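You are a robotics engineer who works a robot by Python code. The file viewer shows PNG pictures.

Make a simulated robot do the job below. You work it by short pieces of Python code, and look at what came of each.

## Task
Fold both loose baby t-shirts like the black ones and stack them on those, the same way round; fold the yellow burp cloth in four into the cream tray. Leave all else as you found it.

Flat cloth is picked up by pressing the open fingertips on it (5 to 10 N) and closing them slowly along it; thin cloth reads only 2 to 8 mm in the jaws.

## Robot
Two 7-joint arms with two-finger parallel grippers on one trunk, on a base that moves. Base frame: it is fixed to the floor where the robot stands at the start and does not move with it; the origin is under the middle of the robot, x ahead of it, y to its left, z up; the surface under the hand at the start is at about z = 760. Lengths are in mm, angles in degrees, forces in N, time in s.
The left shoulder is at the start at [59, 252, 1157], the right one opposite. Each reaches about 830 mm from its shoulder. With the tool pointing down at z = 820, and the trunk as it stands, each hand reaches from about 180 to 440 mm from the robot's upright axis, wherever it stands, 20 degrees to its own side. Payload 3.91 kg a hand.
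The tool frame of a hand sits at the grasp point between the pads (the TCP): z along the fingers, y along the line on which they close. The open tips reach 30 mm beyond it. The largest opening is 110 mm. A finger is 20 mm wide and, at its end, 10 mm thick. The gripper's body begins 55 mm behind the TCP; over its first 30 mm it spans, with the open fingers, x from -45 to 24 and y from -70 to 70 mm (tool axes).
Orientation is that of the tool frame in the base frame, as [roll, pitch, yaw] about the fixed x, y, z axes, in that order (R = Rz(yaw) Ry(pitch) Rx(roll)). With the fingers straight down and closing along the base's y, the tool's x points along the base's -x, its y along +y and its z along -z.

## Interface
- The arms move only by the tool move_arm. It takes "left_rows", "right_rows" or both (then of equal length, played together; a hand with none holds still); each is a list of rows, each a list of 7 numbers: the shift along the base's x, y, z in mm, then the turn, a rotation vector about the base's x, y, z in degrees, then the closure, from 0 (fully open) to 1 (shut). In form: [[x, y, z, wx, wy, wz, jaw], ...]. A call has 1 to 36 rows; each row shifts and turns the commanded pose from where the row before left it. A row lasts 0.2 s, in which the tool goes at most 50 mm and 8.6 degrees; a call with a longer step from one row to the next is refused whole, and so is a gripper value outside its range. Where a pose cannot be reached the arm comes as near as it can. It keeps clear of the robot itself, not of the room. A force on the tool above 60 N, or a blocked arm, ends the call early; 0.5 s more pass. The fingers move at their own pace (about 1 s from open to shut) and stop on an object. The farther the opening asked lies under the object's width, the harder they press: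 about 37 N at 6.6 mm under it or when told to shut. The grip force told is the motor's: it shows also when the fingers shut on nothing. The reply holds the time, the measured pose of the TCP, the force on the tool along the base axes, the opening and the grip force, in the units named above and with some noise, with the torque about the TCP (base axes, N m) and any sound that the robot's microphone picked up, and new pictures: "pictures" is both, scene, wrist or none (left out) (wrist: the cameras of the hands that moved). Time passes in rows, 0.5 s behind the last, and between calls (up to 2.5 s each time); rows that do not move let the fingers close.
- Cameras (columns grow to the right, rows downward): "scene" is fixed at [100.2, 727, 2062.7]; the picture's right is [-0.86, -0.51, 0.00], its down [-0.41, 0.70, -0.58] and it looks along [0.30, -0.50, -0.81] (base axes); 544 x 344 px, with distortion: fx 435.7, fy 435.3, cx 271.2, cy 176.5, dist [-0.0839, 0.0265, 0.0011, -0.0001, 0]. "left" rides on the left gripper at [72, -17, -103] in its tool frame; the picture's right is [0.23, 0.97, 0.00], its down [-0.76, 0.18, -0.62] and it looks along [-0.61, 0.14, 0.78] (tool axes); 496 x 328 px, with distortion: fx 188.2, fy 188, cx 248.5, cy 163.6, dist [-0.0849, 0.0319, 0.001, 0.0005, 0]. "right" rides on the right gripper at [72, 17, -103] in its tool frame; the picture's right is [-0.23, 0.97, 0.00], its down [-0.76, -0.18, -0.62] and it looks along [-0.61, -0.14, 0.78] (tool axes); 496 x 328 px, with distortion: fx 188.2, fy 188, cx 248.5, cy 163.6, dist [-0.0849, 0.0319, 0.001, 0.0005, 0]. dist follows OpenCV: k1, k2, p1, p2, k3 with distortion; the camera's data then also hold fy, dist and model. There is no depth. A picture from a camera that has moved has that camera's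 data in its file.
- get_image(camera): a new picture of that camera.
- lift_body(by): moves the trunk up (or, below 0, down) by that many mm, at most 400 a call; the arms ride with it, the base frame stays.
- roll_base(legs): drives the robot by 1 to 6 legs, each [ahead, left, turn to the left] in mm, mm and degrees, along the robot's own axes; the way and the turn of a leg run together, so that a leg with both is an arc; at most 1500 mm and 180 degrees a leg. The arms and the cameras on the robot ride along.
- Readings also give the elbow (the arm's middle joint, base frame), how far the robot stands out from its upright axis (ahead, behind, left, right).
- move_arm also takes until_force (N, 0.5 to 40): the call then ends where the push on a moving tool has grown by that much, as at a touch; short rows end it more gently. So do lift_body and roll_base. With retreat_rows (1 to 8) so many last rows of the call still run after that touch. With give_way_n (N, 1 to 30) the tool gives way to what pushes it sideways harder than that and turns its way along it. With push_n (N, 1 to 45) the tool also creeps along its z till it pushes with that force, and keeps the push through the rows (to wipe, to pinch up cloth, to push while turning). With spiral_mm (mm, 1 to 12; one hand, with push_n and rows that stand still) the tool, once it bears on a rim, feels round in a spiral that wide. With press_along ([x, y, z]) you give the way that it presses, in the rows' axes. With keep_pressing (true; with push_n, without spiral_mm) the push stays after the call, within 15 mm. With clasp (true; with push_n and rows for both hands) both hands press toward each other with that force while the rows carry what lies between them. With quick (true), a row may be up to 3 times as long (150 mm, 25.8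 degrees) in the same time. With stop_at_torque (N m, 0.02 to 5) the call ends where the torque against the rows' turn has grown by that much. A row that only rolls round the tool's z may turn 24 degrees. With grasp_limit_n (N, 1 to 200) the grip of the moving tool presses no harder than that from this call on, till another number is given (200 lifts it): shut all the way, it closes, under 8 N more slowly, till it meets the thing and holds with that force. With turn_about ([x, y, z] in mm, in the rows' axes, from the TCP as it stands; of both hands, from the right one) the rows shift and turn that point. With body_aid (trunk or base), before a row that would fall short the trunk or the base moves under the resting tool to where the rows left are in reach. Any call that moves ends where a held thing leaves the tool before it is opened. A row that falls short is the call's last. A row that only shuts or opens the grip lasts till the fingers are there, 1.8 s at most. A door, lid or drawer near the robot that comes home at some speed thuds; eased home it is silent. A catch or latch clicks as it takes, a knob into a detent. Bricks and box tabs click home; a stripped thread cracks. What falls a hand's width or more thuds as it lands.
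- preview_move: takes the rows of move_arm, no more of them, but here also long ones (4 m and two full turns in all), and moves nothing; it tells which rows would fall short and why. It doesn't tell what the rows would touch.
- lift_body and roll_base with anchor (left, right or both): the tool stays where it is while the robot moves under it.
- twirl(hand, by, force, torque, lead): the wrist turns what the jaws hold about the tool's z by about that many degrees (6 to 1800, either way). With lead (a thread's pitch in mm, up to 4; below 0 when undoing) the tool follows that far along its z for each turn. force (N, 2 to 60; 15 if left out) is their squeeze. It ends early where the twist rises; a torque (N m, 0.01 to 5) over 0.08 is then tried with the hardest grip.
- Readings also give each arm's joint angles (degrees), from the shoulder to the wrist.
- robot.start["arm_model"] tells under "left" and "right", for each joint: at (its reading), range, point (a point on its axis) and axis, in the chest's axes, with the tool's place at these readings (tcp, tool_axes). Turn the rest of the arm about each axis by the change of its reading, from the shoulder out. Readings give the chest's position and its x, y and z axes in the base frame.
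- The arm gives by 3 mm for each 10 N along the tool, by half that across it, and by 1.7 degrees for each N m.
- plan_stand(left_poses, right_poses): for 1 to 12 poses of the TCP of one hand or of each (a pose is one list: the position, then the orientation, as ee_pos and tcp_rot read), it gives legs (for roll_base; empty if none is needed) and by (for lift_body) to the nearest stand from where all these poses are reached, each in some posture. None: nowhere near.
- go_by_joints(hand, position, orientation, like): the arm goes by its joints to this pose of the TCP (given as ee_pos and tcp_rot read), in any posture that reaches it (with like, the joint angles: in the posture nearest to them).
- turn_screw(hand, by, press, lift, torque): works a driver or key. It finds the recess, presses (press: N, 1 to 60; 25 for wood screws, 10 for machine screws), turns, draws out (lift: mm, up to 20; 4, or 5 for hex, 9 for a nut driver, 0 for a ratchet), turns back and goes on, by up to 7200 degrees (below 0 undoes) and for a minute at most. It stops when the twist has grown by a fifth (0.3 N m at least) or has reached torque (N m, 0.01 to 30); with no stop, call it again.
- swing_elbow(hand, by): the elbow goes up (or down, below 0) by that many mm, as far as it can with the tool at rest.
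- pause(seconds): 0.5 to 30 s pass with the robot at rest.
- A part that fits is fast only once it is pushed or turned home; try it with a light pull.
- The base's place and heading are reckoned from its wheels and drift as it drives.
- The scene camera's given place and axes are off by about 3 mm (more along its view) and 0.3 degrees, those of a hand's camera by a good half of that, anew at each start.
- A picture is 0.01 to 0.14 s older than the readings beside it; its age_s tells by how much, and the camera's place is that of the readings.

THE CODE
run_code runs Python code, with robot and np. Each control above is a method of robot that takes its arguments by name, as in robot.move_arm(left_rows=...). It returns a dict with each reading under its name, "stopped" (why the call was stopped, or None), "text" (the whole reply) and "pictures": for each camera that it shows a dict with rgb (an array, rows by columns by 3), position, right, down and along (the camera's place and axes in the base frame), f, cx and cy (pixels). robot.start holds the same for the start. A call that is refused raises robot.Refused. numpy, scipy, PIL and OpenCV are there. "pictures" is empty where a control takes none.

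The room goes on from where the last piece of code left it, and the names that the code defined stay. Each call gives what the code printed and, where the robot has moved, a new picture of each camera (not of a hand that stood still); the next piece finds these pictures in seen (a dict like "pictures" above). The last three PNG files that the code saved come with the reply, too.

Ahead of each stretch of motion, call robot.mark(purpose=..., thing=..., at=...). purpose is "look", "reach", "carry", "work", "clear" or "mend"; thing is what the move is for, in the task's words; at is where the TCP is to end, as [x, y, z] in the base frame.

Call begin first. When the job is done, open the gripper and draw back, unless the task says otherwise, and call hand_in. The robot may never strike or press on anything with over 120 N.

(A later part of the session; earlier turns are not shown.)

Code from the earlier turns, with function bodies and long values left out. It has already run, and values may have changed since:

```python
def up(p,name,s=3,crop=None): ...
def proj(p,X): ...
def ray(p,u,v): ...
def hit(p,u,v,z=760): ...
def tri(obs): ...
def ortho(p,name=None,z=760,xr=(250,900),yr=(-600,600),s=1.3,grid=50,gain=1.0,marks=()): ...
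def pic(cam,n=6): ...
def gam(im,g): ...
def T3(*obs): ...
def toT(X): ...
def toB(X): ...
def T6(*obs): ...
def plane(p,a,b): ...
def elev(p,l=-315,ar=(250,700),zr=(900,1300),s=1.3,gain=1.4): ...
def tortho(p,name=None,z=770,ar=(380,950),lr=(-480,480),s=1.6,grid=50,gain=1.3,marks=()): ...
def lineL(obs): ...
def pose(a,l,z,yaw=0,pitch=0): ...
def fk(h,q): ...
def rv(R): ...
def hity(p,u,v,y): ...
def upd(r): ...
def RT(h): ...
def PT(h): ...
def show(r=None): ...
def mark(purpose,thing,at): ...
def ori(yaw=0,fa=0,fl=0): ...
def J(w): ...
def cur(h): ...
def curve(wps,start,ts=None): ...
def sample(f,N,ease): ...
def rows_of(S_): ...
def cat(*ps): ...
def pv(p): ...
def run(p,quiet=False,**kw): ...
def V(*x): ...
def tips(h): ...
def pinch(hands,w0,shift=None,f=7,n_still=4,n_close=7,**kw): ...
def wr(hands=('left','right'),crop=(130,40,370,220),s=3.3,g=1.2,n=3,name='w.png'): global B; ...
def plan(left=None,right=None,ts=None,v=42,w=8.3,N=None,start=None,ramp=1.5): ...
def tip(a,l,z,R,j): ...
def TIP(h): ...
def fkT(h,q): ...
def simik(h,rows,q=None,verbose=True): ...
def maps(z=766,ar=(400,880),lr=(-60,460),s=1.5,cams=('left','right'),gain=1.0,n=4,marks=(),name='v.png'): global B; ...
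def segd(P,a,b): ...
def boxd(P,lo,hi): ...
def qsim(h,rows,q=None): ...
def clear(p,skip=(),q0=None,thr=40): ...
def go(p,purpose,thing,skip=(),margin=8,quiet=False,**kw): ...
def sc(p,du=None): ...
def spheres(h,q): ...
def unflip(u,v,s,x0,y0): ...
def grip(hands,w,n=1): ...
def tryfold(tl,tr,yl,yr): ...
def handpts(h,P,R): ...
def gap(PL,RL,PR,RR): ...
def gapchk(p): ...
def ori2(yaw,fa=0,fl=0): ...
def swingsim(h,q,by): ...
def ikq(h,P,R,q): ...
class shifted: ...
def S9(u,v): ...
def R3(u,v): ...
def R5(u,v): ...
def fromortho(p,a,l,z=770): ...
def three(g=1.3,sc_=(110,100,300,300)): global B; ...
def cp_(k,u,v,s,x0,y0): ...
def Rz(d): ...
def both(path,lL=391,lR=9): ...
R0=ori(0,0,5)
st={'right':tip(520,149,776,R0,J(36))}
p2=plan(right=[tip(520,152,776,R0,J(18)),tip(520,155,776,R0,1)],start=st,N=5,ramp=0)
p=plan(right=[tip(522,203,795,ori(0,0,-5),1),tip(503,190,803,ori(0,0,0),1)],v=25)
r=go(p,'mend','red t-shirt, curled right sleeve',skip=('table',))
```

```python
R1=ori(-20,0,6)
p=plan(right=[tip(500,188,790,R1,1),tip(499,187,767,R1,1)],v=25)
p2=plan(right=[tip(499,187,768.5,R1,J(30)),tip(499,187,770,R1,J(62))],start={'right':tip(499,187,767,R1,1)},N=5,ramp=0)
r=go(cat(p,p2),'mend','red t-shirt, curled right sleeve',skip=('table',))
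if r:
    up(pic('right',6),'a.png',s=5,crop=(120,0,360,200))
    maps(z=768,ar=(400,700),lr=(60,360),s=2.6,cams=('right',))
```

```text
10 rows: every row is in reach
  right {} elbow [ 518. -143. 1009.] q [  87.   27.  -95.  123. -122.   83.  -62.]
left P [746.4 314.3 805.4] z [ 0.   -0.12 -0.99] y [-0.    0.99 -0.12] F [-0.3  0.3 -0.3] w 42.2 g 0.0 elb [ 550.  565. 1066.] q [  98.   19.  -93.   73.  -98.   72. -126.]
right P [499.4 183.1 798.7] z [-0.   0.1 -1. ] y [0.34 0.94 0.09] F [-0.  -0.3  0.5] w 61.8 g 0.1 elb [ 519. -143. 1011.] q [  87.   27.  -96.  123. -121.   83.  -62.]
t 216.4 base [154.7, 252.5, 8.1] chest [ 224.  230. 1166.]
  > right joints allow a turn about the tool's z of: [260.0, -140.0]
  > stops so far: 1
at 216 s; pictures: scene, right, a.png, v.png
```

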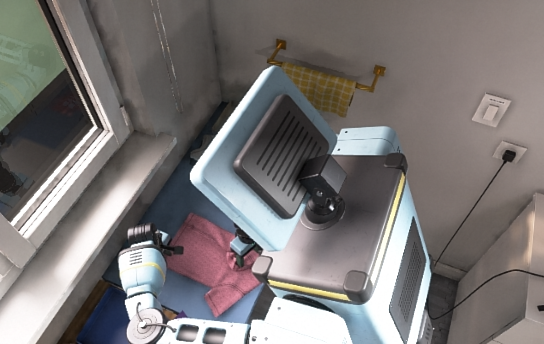

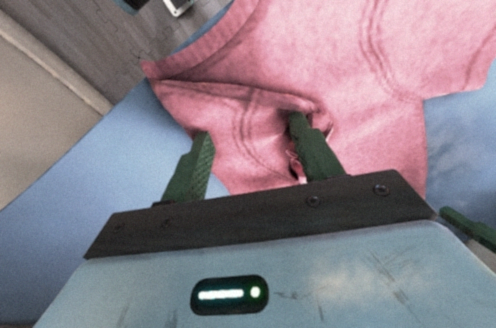

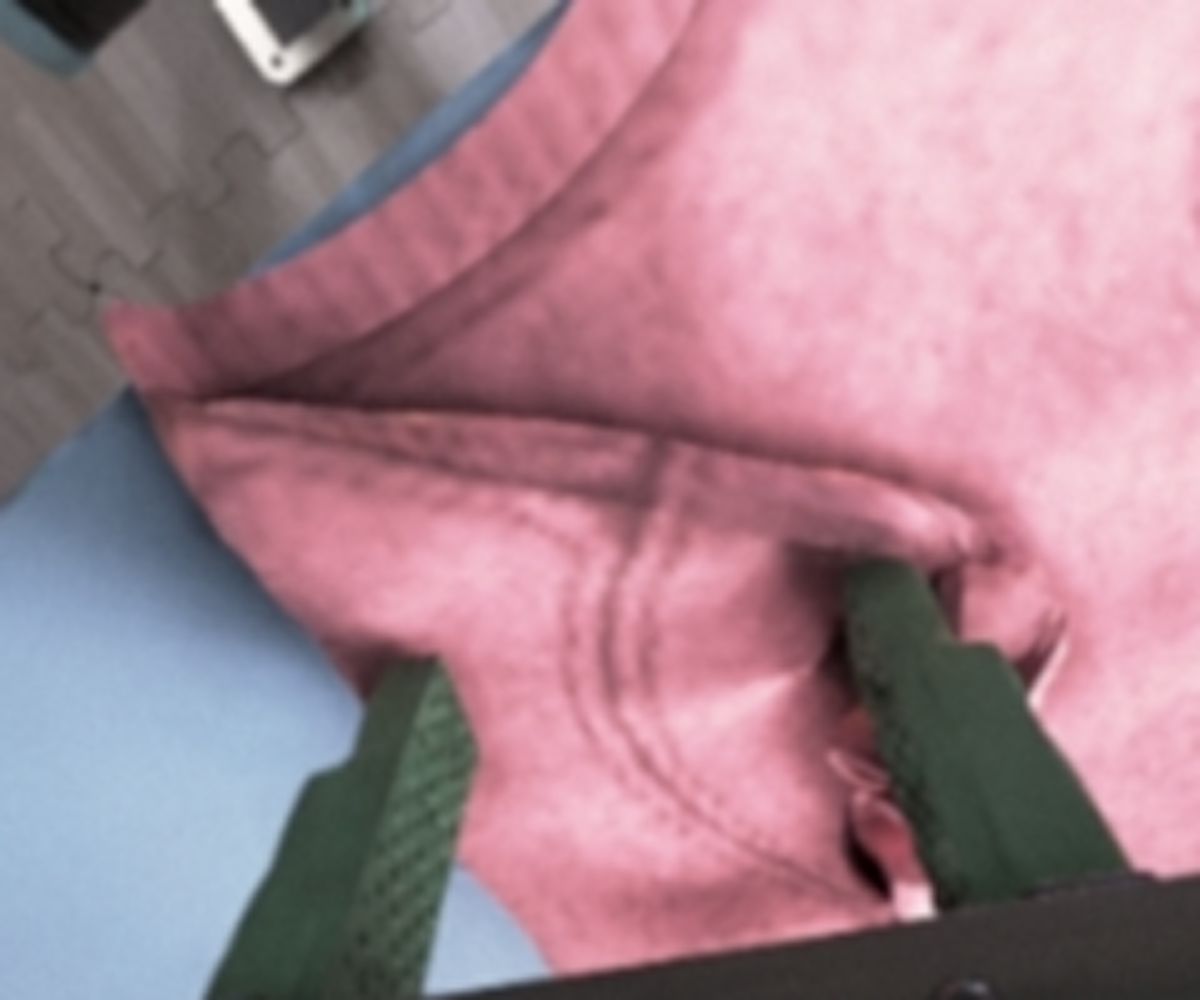

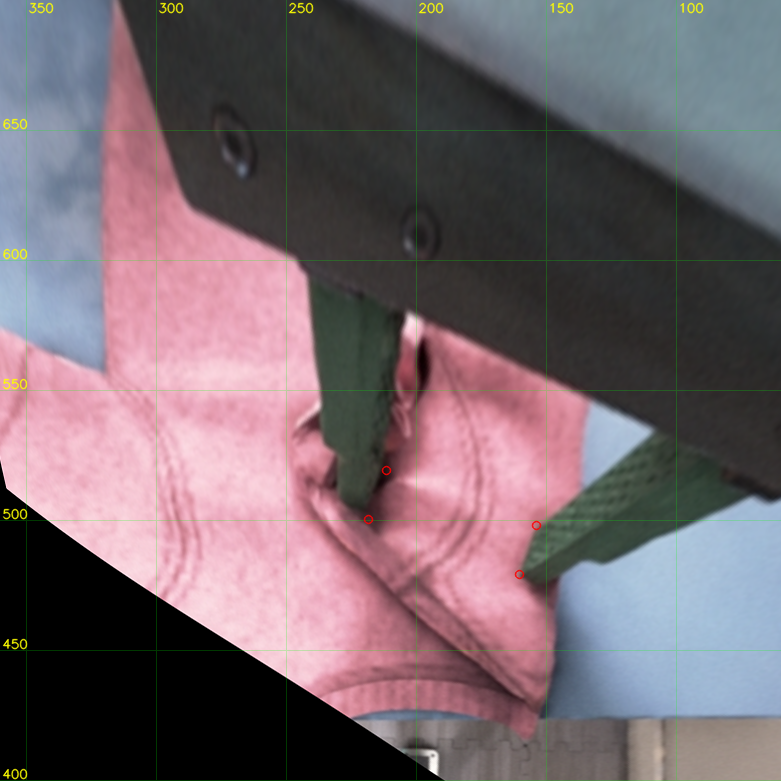

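```python
R1=ori(-20,0,4)
p=plan(right=[tip(499,187,790,R1,J(55)),tip(500,190,792,R1,J(20)),tip(500,188,775,R1,1),tip(500,186,765,R1,1)],v=25)
p2=plan(right=[tip(500,165,764.5,R1,1),tip(500,146,764.5,R1,1)],start={'right':tip(500,186,765,R1,1)},v=14)
r=go(cat(p,p2),'mend','red t-shirt, right fold',skip=('table',))
if r:
    up(pic('right',6),'a.png',s=5,crop=(140,0,380,200))
    maps(z=768,ar=(400,700),lr=(60,360),s=2.6,cams=('right',))
```

```text
9 rows: every row is in reach
  right {} elbow [ 507. -175. 1020.] q [  88.   33.  -97.  126. -122.   82.  -64.]
left P [746.3 314.4 805.3] z [ 0.   -0.12 -0.99] y [-0.    0.99 -0.12] F [-0.3  0.3 -0.4] w 42.2 g 0.1 elb [ 550.  565. 1066.] q [  98.   19.  -93.   73.  -98.   72. -126.]
right P [500.2 145.3 795.1] z [ 0.    0.07 -1.  ] y [0.34 0.94 0.07] F [-0.1 -0.1  0. ] w 0.0 g 28.3 elb [ 506. -175. 1019.] q [  87.   33.  -97.  126. -122.   82.  -64.]
t 218.5 base [154.7, 252.5, 8.1] chest [ 224.  230. 1166.]
  > right joints allow a turn about the tool's z of: [260.0, -140.0]
  > stops so far: 1
at 219 s; pictures: scene, right, a.png, v.png
```

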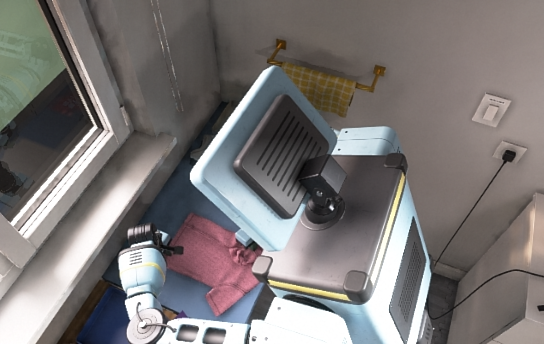

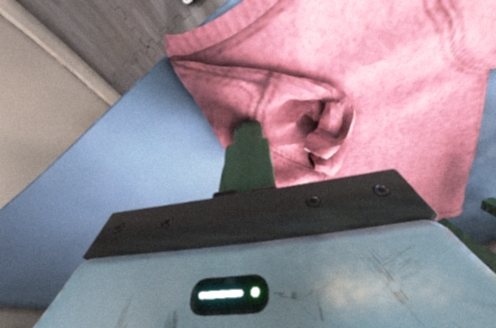

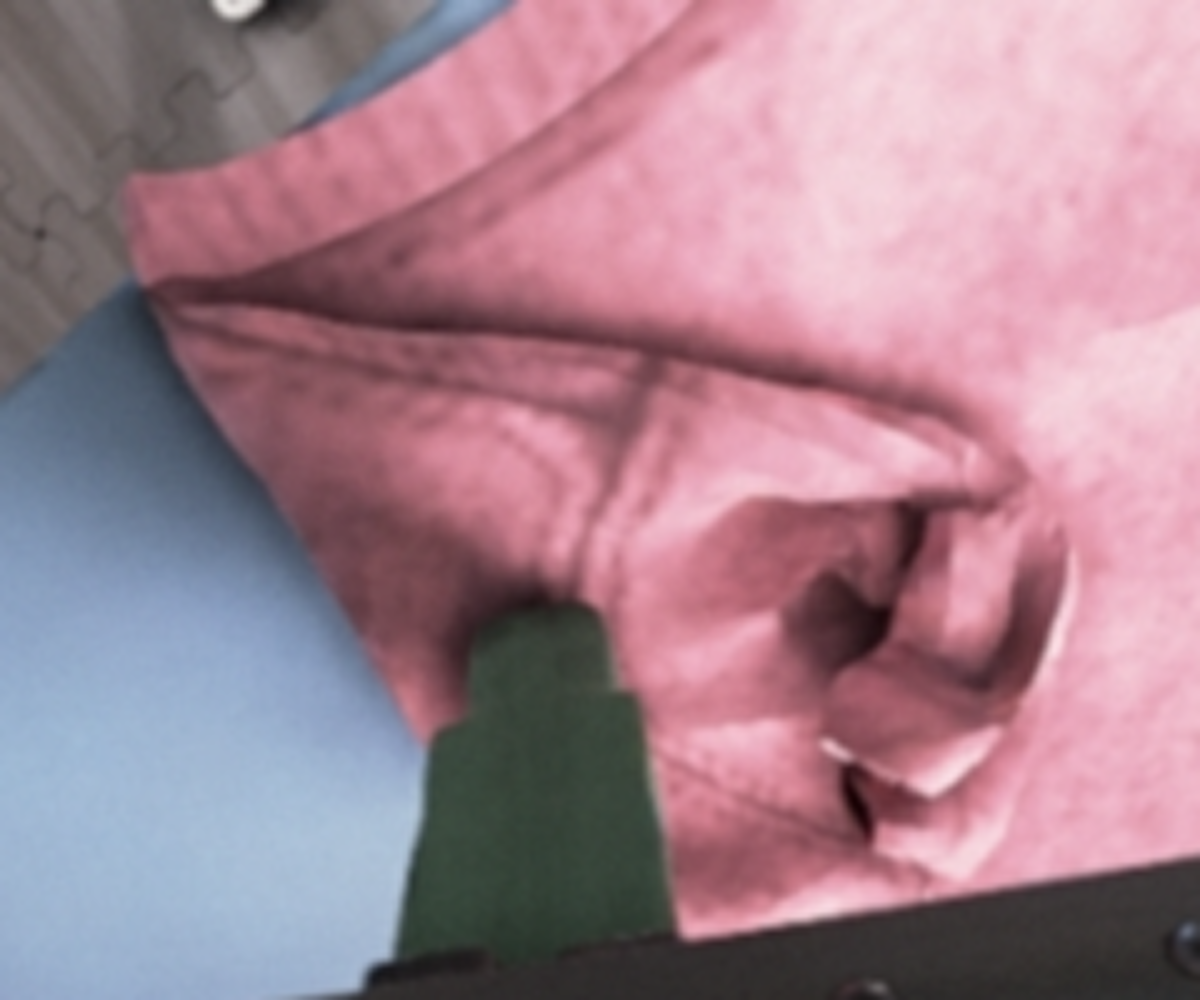

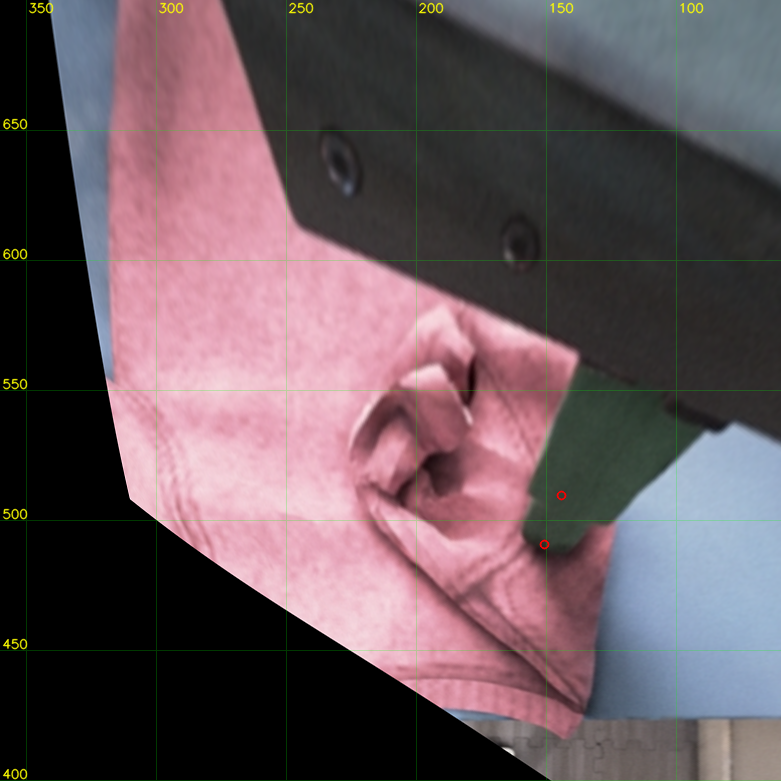

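```python
RR=ori(-32,-2,-3.5)
p=plan(right=[tip(502,150,795,R1,J(5)),tip(512,230,822,ori(-25,0,2),J(36)),tip(526,345,815,RR,J(42)),tip(528,364,790,RR,J(42))])
gapchk(p)
r=go(p,'reach','red t-shirt, left cuff',skip=('table',))
if r: maps(z=764,ar=(420,800),lr=(180,460),s=2.4)
```

```text
hand gap 59 row 5
8 rows: every row is in reach
  right {} elbow [ 537.   69. 1025.] q [  91.  -10.  -93.   84. -111.   93.  -53.]
left P [746.4 313.9 805.4] z [ 0.   -0.12 -0.99] y [ 0.    0.99 -0.12] F [-0.1  0.8  0.3] w 42.2 g 0.0 elb [ 550.  565. 1066.] q [  98.   19.  -93.   73.  -98.   72. -126.]
right P [528.9 365.5 819.5] z [-0.04 -0.06 -1.  ] y [ 0.53  0.85 -0.07] F [-0.4 -0.6  0.1] w 41.1 g 0.1 elb [ 537.   69. 1025.] q [  91.  -10.  -93.   84. -111.   92.  -53.]
t 220.6 base [154.7, 252.5, 8.1] chest [ 224.  230. 1166.]
  > right joints allow a turn about the tool's z of: [240.0, -120.0]
  > stops so far: 1
at 221 s; pictures: scene, right, v.png
```

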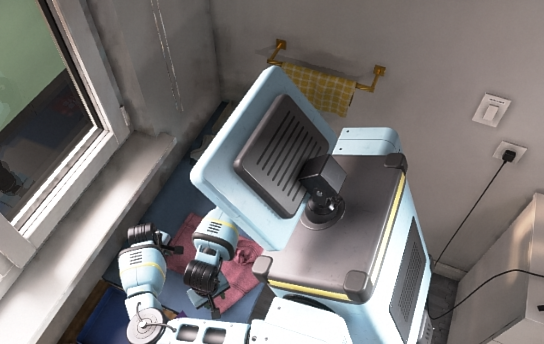

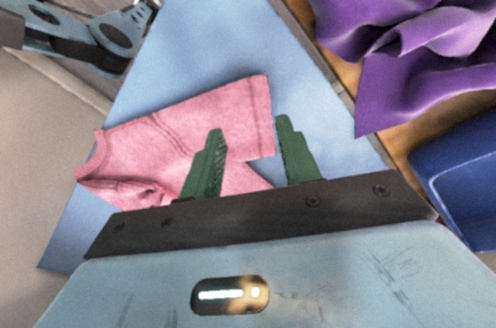

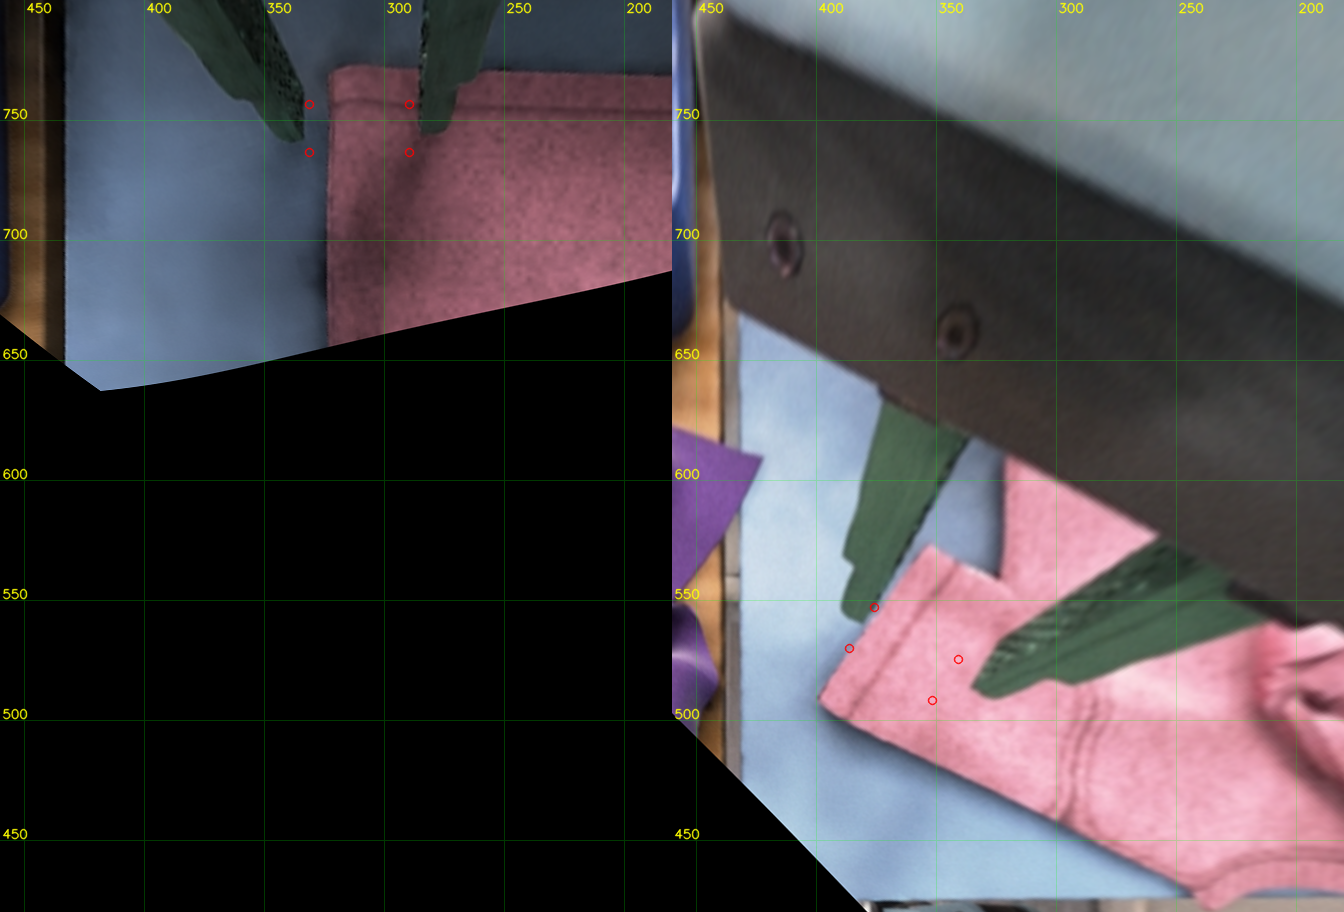

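```python
RR=ori(-36,-2,-3.5)
p=plan(left=[tip(749,312,770,ori(0,0,-7),J(42))],right=[tip(534,369,770,RR,J(42))],v=20)
r=go(p,'reach','red t-shirt, left cuff and hem corner',skip=('table',),quiet=True)
if r:
    mark('work','red t-shirt, pinch left cuff and hem corner',V(749,301,790))
    r=pinch(['left','right'],42,shift={'left':V(0,-11,0),'right':V(-6.5,-9,0)},f=7)
    wr()
```

```text
2 rows: every row is in reach
  left {'sill': (38, 'wrist', 2)} elbow [ 550.  563. 1063.] q [  98.   19.  -93.   71.  -98.   72. -127.]
  right {} elbow [ 531.   75. 1017.] q [  89.  -11.  -94.   80. -113.   91.  -51.]
left P [748.7 302.9 790. ] z [ 0.   -0.13 -0.99] y [-0.01  0.99 -0.13] F [-0.9  2.5  7.3] w 5.2 g 4.1 elb [ 551.  550. 1057.] q [  97.   16.  -93.   69.  -99.   71. -127.]
right P [527.7 361.7 789.3] z [-0.03 -0.06 -1.  ] y [ 0.59  0.81 -0.06] F [0.9 1.1 6.4] w 3.3 g 36.6 elb [ 531.   65. 1011.] q [  88.  -10.  -95.   82. -114.   90.  -50.]
t 224.0 base [154.7, 252.5, 8.1] chest [ 223.  230. 1166.]
  > left joints allow a turn about the tool's z of: [40.0, -300.0]
  > right joints allow a turn about the tool's z of: [220.0, -120.0]
  > stops so far: 1
at 224 s; pictures: scene, right, left, w.png
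```

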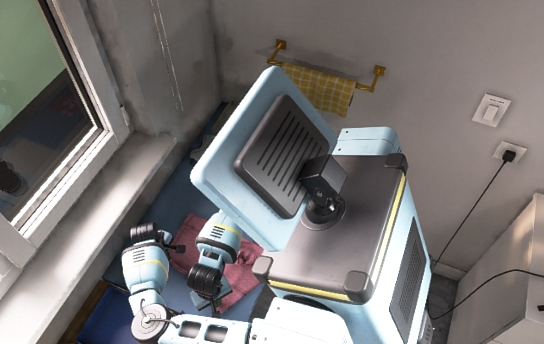

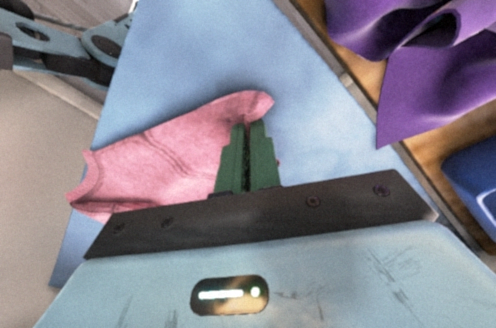

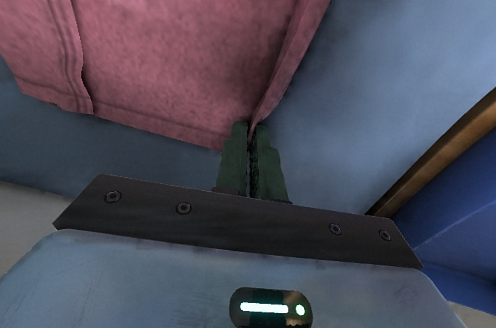

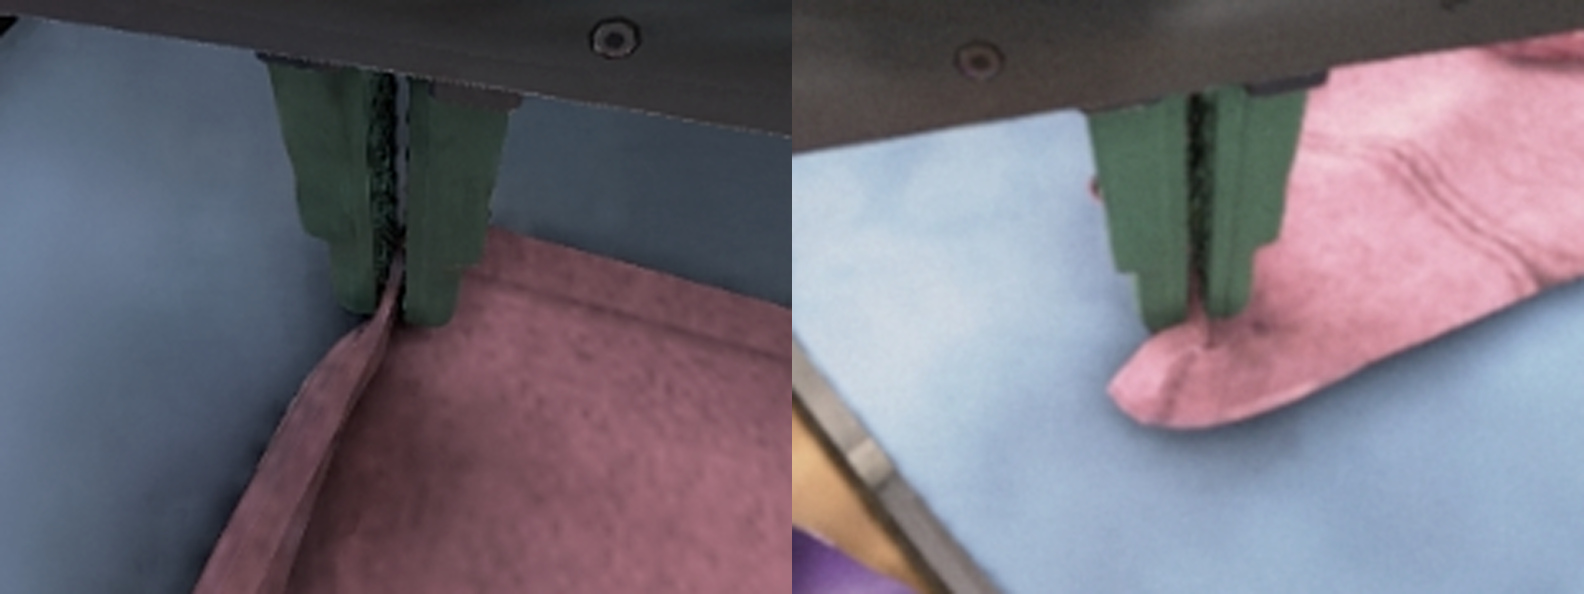

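```python
Lw=[tip(749,292,778,ori(0,0,-2),1),tip(750,277,795,ori(0,0,7),1),tip(750,255,803,ori(0,0,16),1),tip(750,234,795,ori(0,0,24),1),tip(750,220,780,ori(0,0,28),1)]
Rw=[tip(525,345,800,ori(-28,0,0),1),tip(523,312,834,ori(-14,0,5),1),tip(522,260,848,ori(2,0,10),1),tip(522,208,830,ori(18,0,16),1),tip(522,178,797,ori(30,-3,20),1)]
p=plan(left=Lw,right=Rw,v=32)
gapchk(p)
r=go(p,'work','red t-shirt, fold left side in',skip=('table',))
if r: maps(z=768,ar=(400,800),lr=(40,360),s=2.2)
```

```text
hand gap 59 row 11
11 rows: left hand would fall short: row 9, 10, 11 (row 9: the arm would meet the robot's body; short by 8.0 mm and 2.0 degrees; the last pose is in reach with the trunk moved by -150.0 mm; with body_aid the robot looks for a place from which the rows are in reach)
  left {'sill': (37, 'wrist', 9)} elbow [ 486.  278. 1062.] q [  95.  -33. -108.    2. -106.   90. -140.]
  right {} elbow [ 501. -201. 1045.] q [  92.   38.  -95.  125. -113.   65. -122.]
NOT RUN
at 224 s; pictures: scene
```

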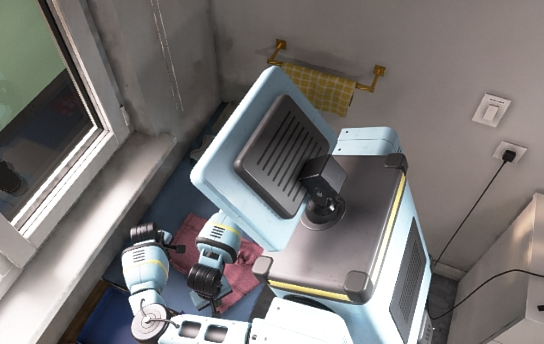

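```python
for fa,fl in [(10,20),(14,20),(8,14),(18,24)]:
    Lw=[tip(749,292,778,ori(0,fa*.2,-2),1),tip(750,277,795,ori(0,fa*.45,fl*.25),1),tip(750,255,803,ori(0,fa*.7,fl*.55),1),tip(750,234,795,ori(0,fa*.9,fl*.85),1),tip(750,220,780,ori(0,fa,fl),1)]
    p=plan(left=Lw,right=Rw,v=32)
    print(fa,fl); gapchk(p); pv(p); clear(p,('table',))
```

```text
10 20
  hand gap 45 row 11
11 rows: every row is in reach
  left {} elbow [ 550.  390. 1078.] q [ 102.  -11. -105.   49. -110.   86. -114.]
  right {} elbow [ 501. -201. 1045.] q [  92.   38.  -95.  125. -113.   65. -122.]
14 20
  hand gap 38 row 11
11 rows: every row is in reach
  left {} elbow [ 553.  400. 1079.] q [ 102.  -10. -106.   55. -113.   85. -110.]
  right {} elbow [ 501. -201. 1045.] q [  92.   38.  -95.  125. -113.   65. -122.]
8 14
  hand gap 56 row 11
11 rows: every row is in reach
  left {'sill': (39, 'wrist', 1)} elbow [ 557.  414. 1079.] q [ 102.   -7. -102.   54. -108.   83. -115.]
  right {} elbow [ 501. -201. 1045.] q [  92.   38.  -95.  125. -113.   65. -122.]
18 24
  hand gap 29 row 11
11 rows: every row is in reach
  left {} elbow [ 550.  389. 1078.] q [ 102.  -12. -109.   55. -117.   87. -106.]
  right {} elbow [ 501. -201. 1045.] q [  92.   38.  -95.  125. -113.   65. -122.]
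at 224 s; pictures: scene
```

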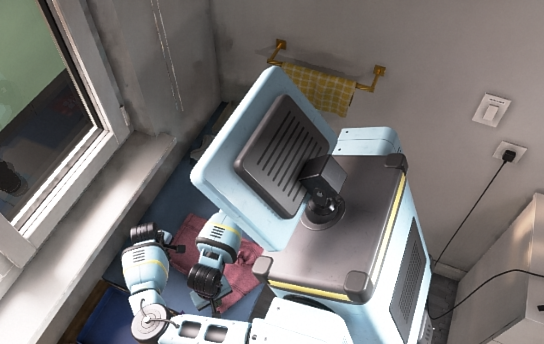

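```python
fa,fl=10,20
Lw=[tip(749,292,778,ori(0,fa*.2,-2),1),tip(750,277,795,ori(0,fa*.45,fl*.25),1),tip(750,255,803,ori(0,fa*.7,fl*.55),1),tip(750,234,795,ori(0,fa*.9,fl*.85),1),tip(750,221,780,ori(0,fa,fl),1)]
p=plan(left=Lw,right=Rw,v=32)
r=go(p,'work','red t-shirt, fold left side in',skip=('table',))
if r: maps(z=768,ar=(400,800),lr=(40,360),s=2.2)
```

```text
11 rows: every row is in reach
  left {} elbow [ 551.  392. 1078.] q [ 102.  -11. -105.   50. -110.   86. -114.]
  right {} elbow [ 501. -201. 1045.] q [  92.   38.  -95.  125. -113.   65. -122.]
left P [745.6 211.5 805.5] z [ 0.17  0.35 -0.92] y [-0.03  0.94  0.35] F [0.2 0.4 0.2] w 2.2 g 36.9 elb [ 550.  390. 1077.] q [ 102.  -12. -105.   49. -110.   86. -114.]
right P [523.3 166.1 822.5] z [-0.04  0.34 -0.94] y [-0.49  0.81  0.32] F [-0.1 -0.2  0.2] w 3.3 g 37.4 elb [ 502. -203. 1045.] q [  92.   38.  -96.  125. -114.   64. -121.]
t 226.8 base [154.7, 252.5, 8.1] chest [ 224.  230. 1166.]
  > left joints allow a turn about the tool's z of: [60.0, -300.0]
  > right joints allow a turn about the tool's z of: [330.0, -80.0]
  > stops so far: 1
at 227 s; pictures: scene, right, left, v.png
```

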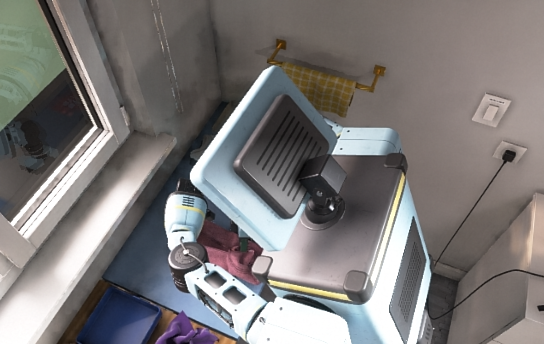

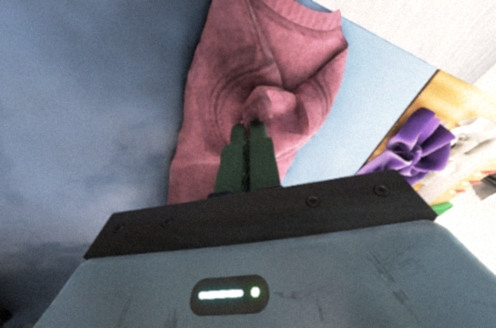

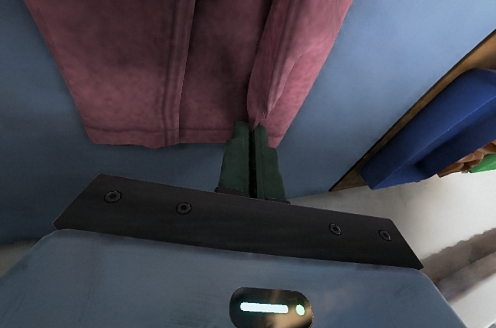

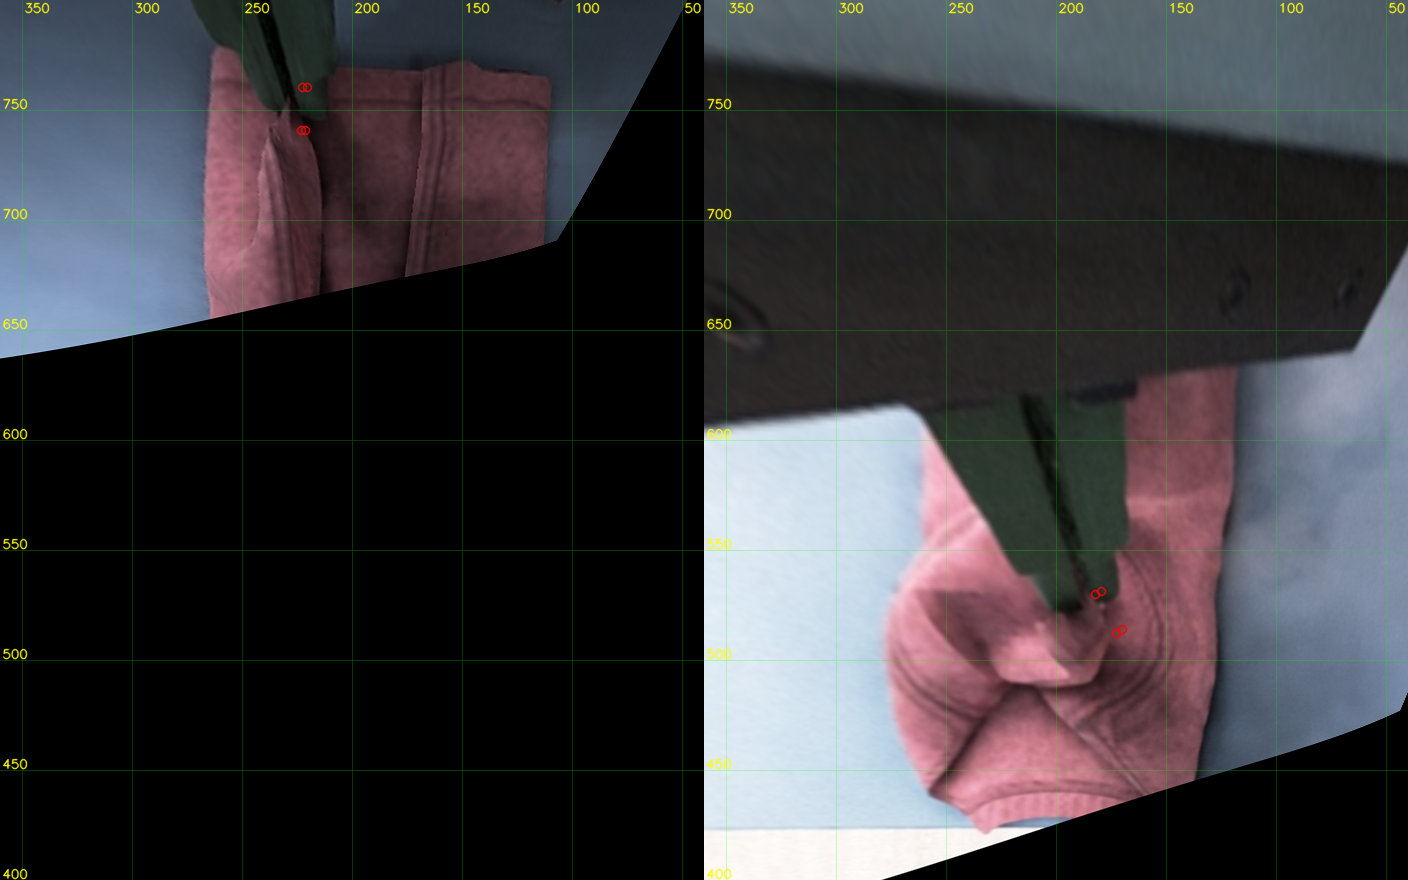

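```python
p=plan(left=[tip(748,204,779,ori(0,11,20),1)],right=[tip(521,156,792,ori(34,-4,22),1)],v=16)
gapchk(p)
r=go(p,'work','red t-shirt, fold left side in',skip=('table',))
if r: maps(z=772,ar=(400,800),lr=(40,360),s=2.2)
```

```text
hand gap 43 row 2
2 rows: every row is in reach
  left {} elbow [ 546.  376. 1076.] q [ 101.  -14. -105.   47. -110.   86. -114.]
  right {'cloth': (17, 'elbow', 2)} elbow [ 486. -226. 1051.] q [  92.   43.  -96.  125. -111.   61. -131.]
left P [742.4 193.4 805.9] z [ 0.19  0.34 -0.92] y [-0.03  0.94  0.34] F [0.4 1.2 0.3] w 2.2 g 37.0 elb [ 546.  375. 1076.] q [ 101.  -14. -106.   47. -110.   86. -114.]
right P [523.5 144.9 819.2] z [-0.07  0.37 -0.93] y [-0.54  0.76  0.35] F [-0.1 -0.4  0. ] w 3.3 g 37.4 elb [ 486. -225. 1050.] q [  91.   43.  -96.  125. -110.   61. -130.]
t 227.7 base [154.7, 252.5, 8.1] chest [ 224.  230. 1166.]
  > left joints allow a turn about the tool's z of: [60.0, -300.0]
  > right joints allow a turn about the tool's z of: [340.0, -60.0]
  > stops so far: 1
at 228 s; pictures: scene, right, left, v.png
```

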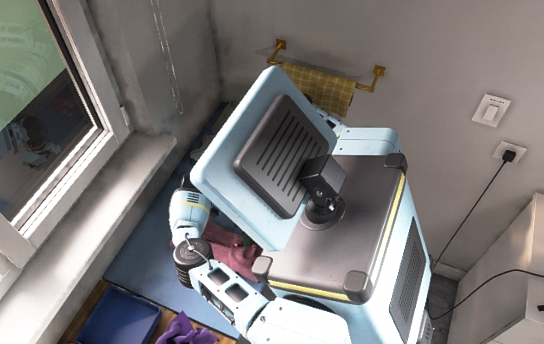

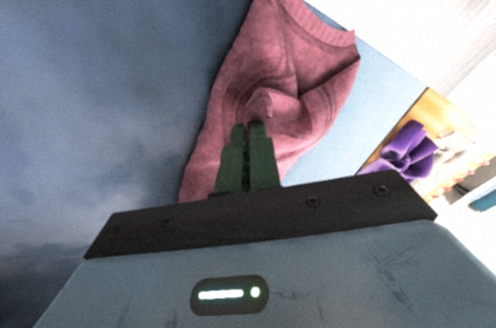

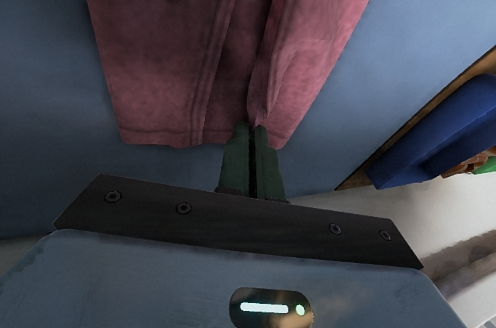

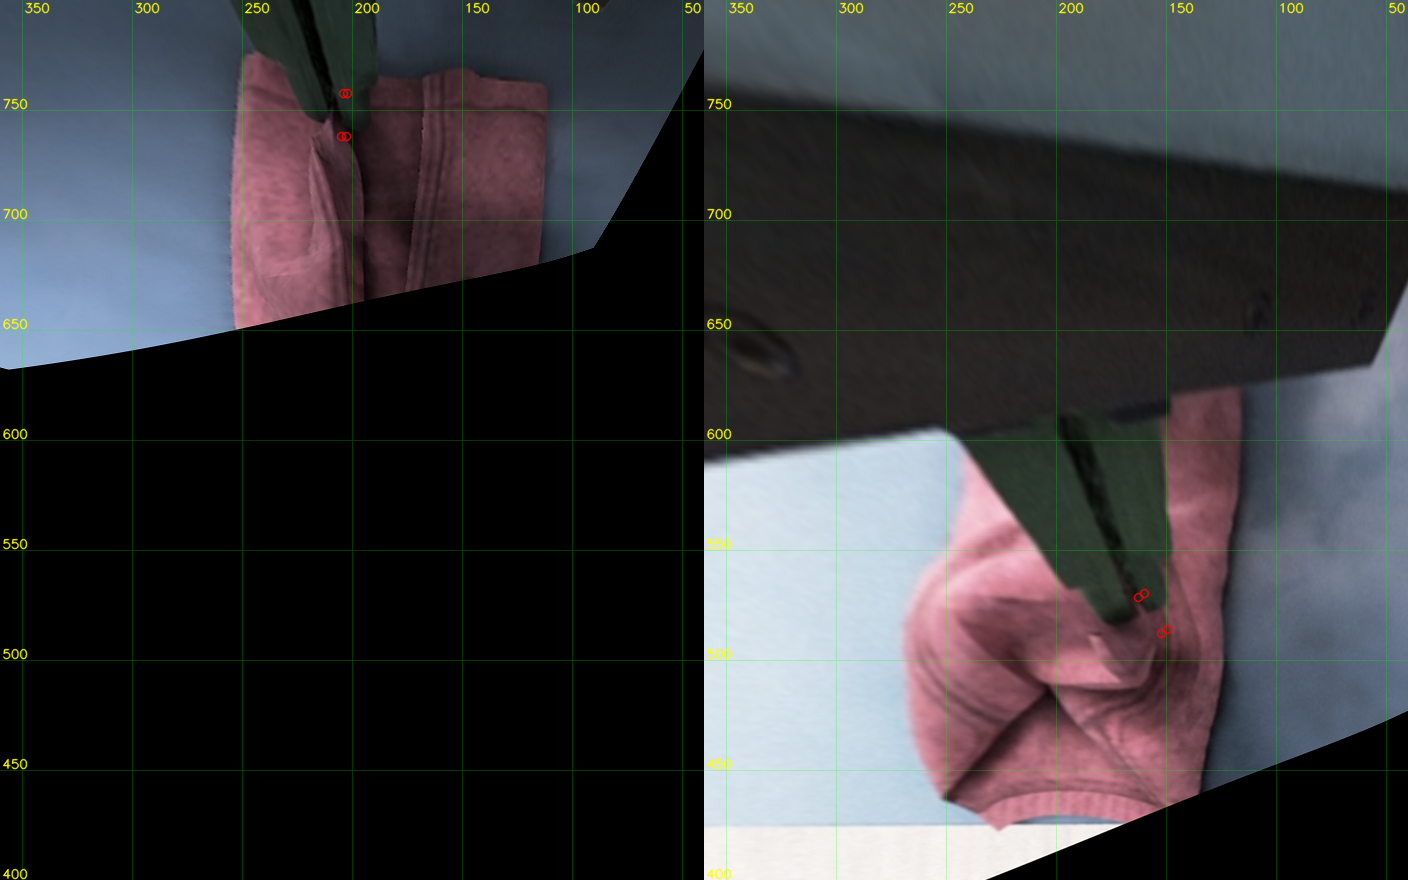

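```python
p1=plan(left=[tip(748,203,779,ori(0,11,20),J(12)),tip(748,197,781,ori(0,11,20),J(22)),tip(748,186,795,ori(0,11,18),J(24)),tip(745,200,835,ori(8,8,8),J(32))],
        right=[tip(521,156,792,ori(34,-4,22),J(12)),tip(522,153,792,ori(34,-4,20),J(22)),tip(525,147,805,ori(34,-3,15),J(24)),tip(520,145,850,ori(26,0,8),J(32))],N=6,ramp=0)
gapchk(p1)
r=go(p1,'clear','red t-shirt',skip=('table',))
if r: maps(z=770,ar=(400,800),lr=(40,360),s=2.2)
```

```text
hand gap 33 row 3
6 rows: every row is in reach
  left {} elbow [ 566.  435. 1104.] q [ 106.   -3.  -97.   63. -105.   85. -104.]
  right {'cloth': (18, 'elbow', 1)} elbow [ 522. -193. 1087.] q [ 101.   36.  -94.  131. -107.   80. -110.]
left P [740.7 196.2 865.3] z [ 0.14  0.14 -0.98] y [-0.14  0.98  0.12] F [ 0.   1.1 -0.1] w 32.2 g 0.0 elb [ 567.  436. 1105.] q [ 106.   -3.  -97.   63. -105.   85. -104.]
right P [519.8 141.4 880. ] z [ 0.    0.14 -0.99] y [-0.44  0.89  0.13] F [ 0.2 -0.5 -0.1] w 32.2 g 0.1 elb [ 521. -193. 1085.] q [ 100.   36.  -94.  131. -108.   80. -110.]
t 229.4 base [154.7, 252.5, 8.1] chest [ 224.  230. 1166.]
  > left joints allow a turn about the tool's z of: [70.0, -300.0]
  > right joints allow a turn about the tool's z of: [300.0, -60.0]
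  > stops so far: 1
at 229 s; pictures: scene, right, left, v.png
```

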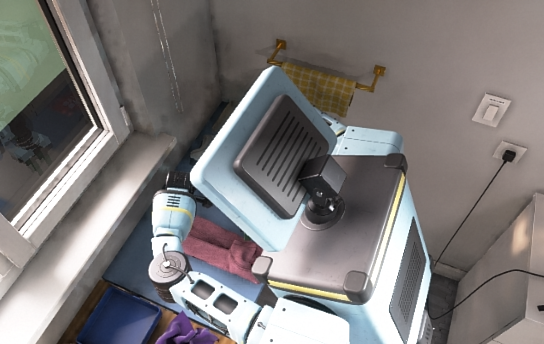

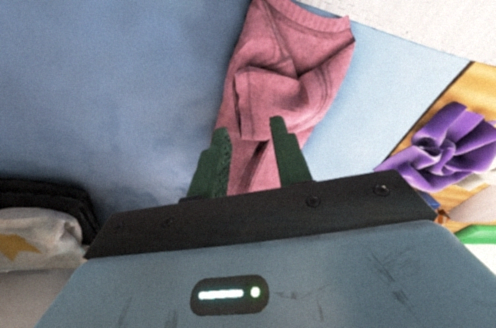

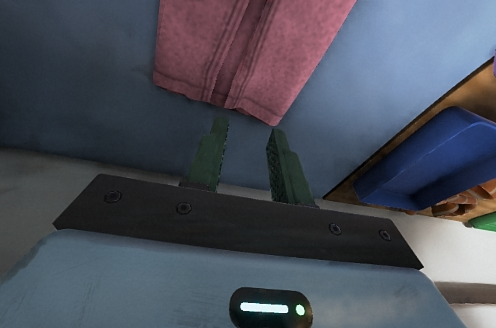

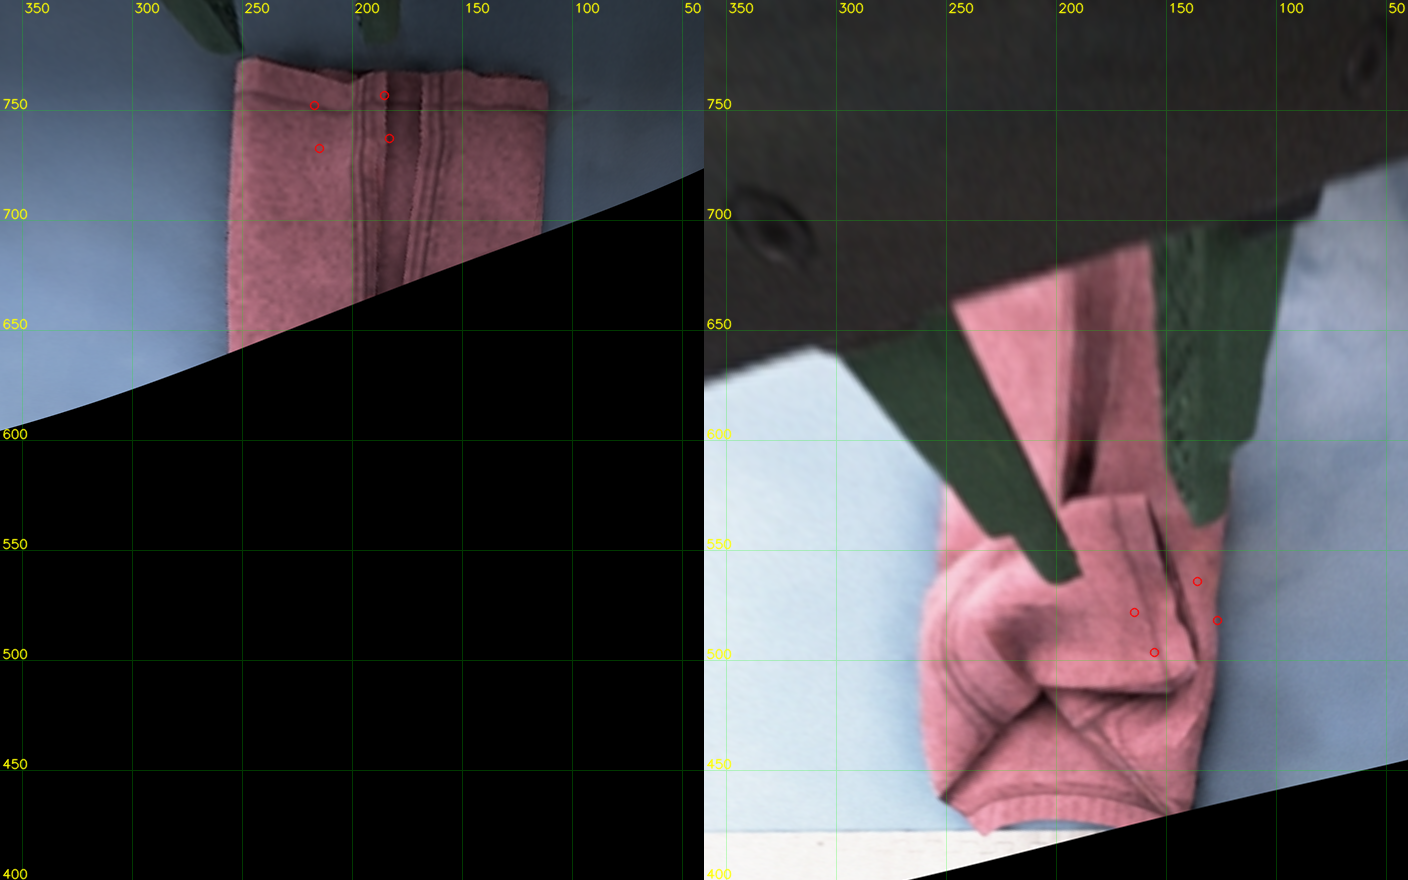

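```python
def hf(yr,fll,flr,w=48,aL=755,aR=742,lL=234,lR=134):
    RL=ori(88,-5,fll); RR=ori(yr,-5,flr)
    if yr==-272:
        Rw=[tip(560,125,865,ori(-40,0,6),J(w)),tip(610,115,870,ori(-110,0,6),J(w)),tip(665,112,862,ori(-180,0,6),J(w)),tip(715,118,840,ori(-245,-2,flr),J(w)),tip(aR,lR,800,RR,J(w))]
        Lw=[tip(735,235,842,ori(22,6,0),J(w)),tip(735,255,845,ori(42,3,-6),J(w)),tip(740,258,840,ori(62,0,fll),J(w)),tip(748,248,825,ori(80,-3,fll),J(w)),tip(aL,lL,800,RL,J(w))]
    else:
        Rw=[tip(600,115,860,ori(-25,0,8),J(w)),tip(690,112,845,ori(-70,0,flr),J(w)),tip(aR,lR,800,RR,J(w))]
        Lw=[tip(735,250,842,ori(36,4,-8),J(w)),tip(742,255,835,ori(68,0,fll),J(w)),tip(aL,lL,800,RL,J(w))]
    p=plan(left=Lw,right=Rw,w=18 if yr==-272 else 8.3)
    st={'left':Lw[-1],'right':Rw[-1]}
    p2=plan(left=[tip(aL,lL,760,RL,1)],right=[tip(aR,lR,760,RR,1)],start=st,N=2)
    st={'left':tip(aL,lL,760,RL,1),'right':tip(aR,lR,760,RR,1)}
    path=[(725,815,-4),(680,870,0),(600,895,5),(520,870,12),(470,815,18),(460,795,20)]
    p3=plan(left=[tip(a+4,lL,z,ori(88,f,fll),1) for a,z,f in path],right=[tip(a-4,lR,z,ori(yr,f,flr),1) for a,z,f in path],start=st)
    return p,p2,p3
for a in [(-272,-14,6),(-92,-23,15)]:
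    p,p2,p3=hf(*a); P=cat(p,p2,p3); print(a,len(p['left_rows'])); gapchk(P); pv(P); clear(P,('table',))
```

```text
(-272, -14, 6) 18
  hand gap 8 row 32
32 rows: right hand would fall short: row 28, 29, 30, 31, 32 (row 28: joint 6, 7 at its end (1 is at the shoulder); short by 11.0 mm and 1.0 degrees; the last pose is in reach with the trunk moved by 50.0 mm; with body_aid the robot looks for a place from which the rows are in reach)
  left {'sill': (12, 'wrist', 19)} elbow [ 526.  564. 1006.] q [  88.   19. -107.  136. -150.   90.   29.]
  right {'cloth': (39, 'elbow', 7), 'sill': (26, 'wrist', 19)} elbow [ 451. -185.  952.] q [  70.   35.  -94.  146. -157.  102.  195.]
(-92, -23, 15) 16
  hand gap -3 row 19
30 rows: right hand would fall short: row 27, 28, 29, 30 (row 27: joint 4 at its end (1 is at the shoulder); short by 6.0 mm and 0.0 degrees; the last pose is in reach with the trunk moved by 50.0 mm; with body_aid the robot looks for a place from which the rows are in reach)
  left {'sill': (13, 'wrist', 18)} elbow [493. 610. 981.] q [  81.   27. -104.  139. -159.   81.   23.]
  right {'rail': (35, 'elbow', 25), 'cloth': (13, 'elbow', 26), 'sill': (26, 'wrist', 18)} elbow [ 457. -221.  995.] q [  79.   42. -103.  148. -159.   86.   20.]
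at 229 s; pictures: scene
```

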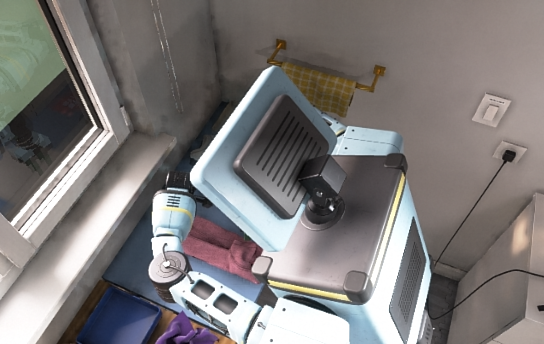

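```python
def hf(yr,fll,flr,tr,w=48,aL=755,aR=742,lL=234,lR=134,fl2=None):
    RL=ori(88,-5,fll); RR=ori(yr,-5,flr)
    Rw=[tip(560,125,865,ori(-40,0,6),J(w)),tip(610,115,870,ori(-110,0,6),J(w)),tip(665,112,862,ori(-180,0,6),J(w)),tip(715,118,840,ori(-245,-2,flr),J(w)),tip(aR,lR,800,RR,J(w))]
    Lw=[tip(735,235,842,ori(22,6,0),J(w)),tip(735,255,845,ori(42,3,-6),J(w)),tip(740,258,840,ori(62,0,fll),J(w)),tip(748,248,825,ori(80,-3,fll),J(w)),tip(aL,lL,800,RL,J(w))]
    p=plan(left=Lw,right=Rw,w=18)
    st={'left':Lw[-1],'right':Rw[-1]}
    p2=plan(left=[tip(aL,lL,760,RL,1)],right=[tip(aR,lR,760,RR,1)],start=st,N=2)
    st={'left':tip(aL,lL,760,RL,1),'right':tip(aR,lR,760,RR,1)}
    path=[(725,815,-4),(680,865,-2),(600,885,0),(525,862,tr*.4),(480,815,tr*.8),(468,793,tr),(450,800,tr)]
    p3=plan(left=[tip(a+4,lL,z,ori(88,f,fll),1) for a,z,f in path],right=[tip(a-4,lR,z,ori(yr,f,flr),1) for a,z,f in path],start=st)
    return p,p2,p3
for a in [(-272,-15,8,8),(-270,-15,8,4),(-268,-14,10,10)]:
    p,p2,p3=hf(*a); P=cat(p,p2,p3); print(a,len(p['left_rows'])); gapchk(P); pv(P); clear(P,('table',))
print(robot.start['arm_model']['right'] if 0 else [j['range'] for j in robot.start['arm_model']['right']['joints']] if 'joints' in robot.start['arm_model']['right'] else robot.start['arm_model']['right'].keys())
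```

```text
(-272, -15, 8, 8) 18
  hand gap 10 row 8
32 rows: every row is in reach
  left {'sill': (12, 'wrist', 19)} elbow [ 520.  585. 1008.] q [  88.   22. -100.  134. -135.   83.   21.]
  right {'cloth': (39, 'elbow', 7), 'sill': (26, 'wrist', 19)} elbow [ 445. -198.  958.] q [  69.   37.  -84.  144. -140.   98.  190.]
(-270, -15, 8, 4) 18
  hand gap 11 row 8
31 rows: every row is in reach
  left {'sill': (12, 'wrist', 19)} elbow [ 520.  589. 1010.] q [  88.   23.  -98.  133. -130.   81.   18.]
  right {'cloth': (39, 'elbow', 7), 'sill': (26, 'wrist', 19)} elbow [ 448. -199.  961.] q [  70.   38.  -82.  142. -134.   97.  187.]
(-268, -14, 10, 10) 18
  hand gap 10 row 9
32 rows: right hand would fall short: row 32 (row 32: joint 4, 7 at its end (1 is at the shoulder); short by 8.0 mm and 0.0 degrees; the last pose is in reach with the trunk moved by 50.0 mm; with body_aid the robot looks for a place from which the rows are in reach)
  left {'sill': (12, 'wrist', 19)} elbow [ 523.  577. 1008.] q [  88.   21. -101.  135. -137.   85.   23.]
  right {'cloth': (34, 'elbow', 30), 'sill': (26, 'wrist', 19)} elbow [ 438. -206.  958.] q [  68.   39.  -85.  145. -143.   96.  186.]
dict_keys(['at', 'range', 'point', 'axis', 'slides', 'tcp', 'tool_axes'])
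at 229 s; pictures: scene
```

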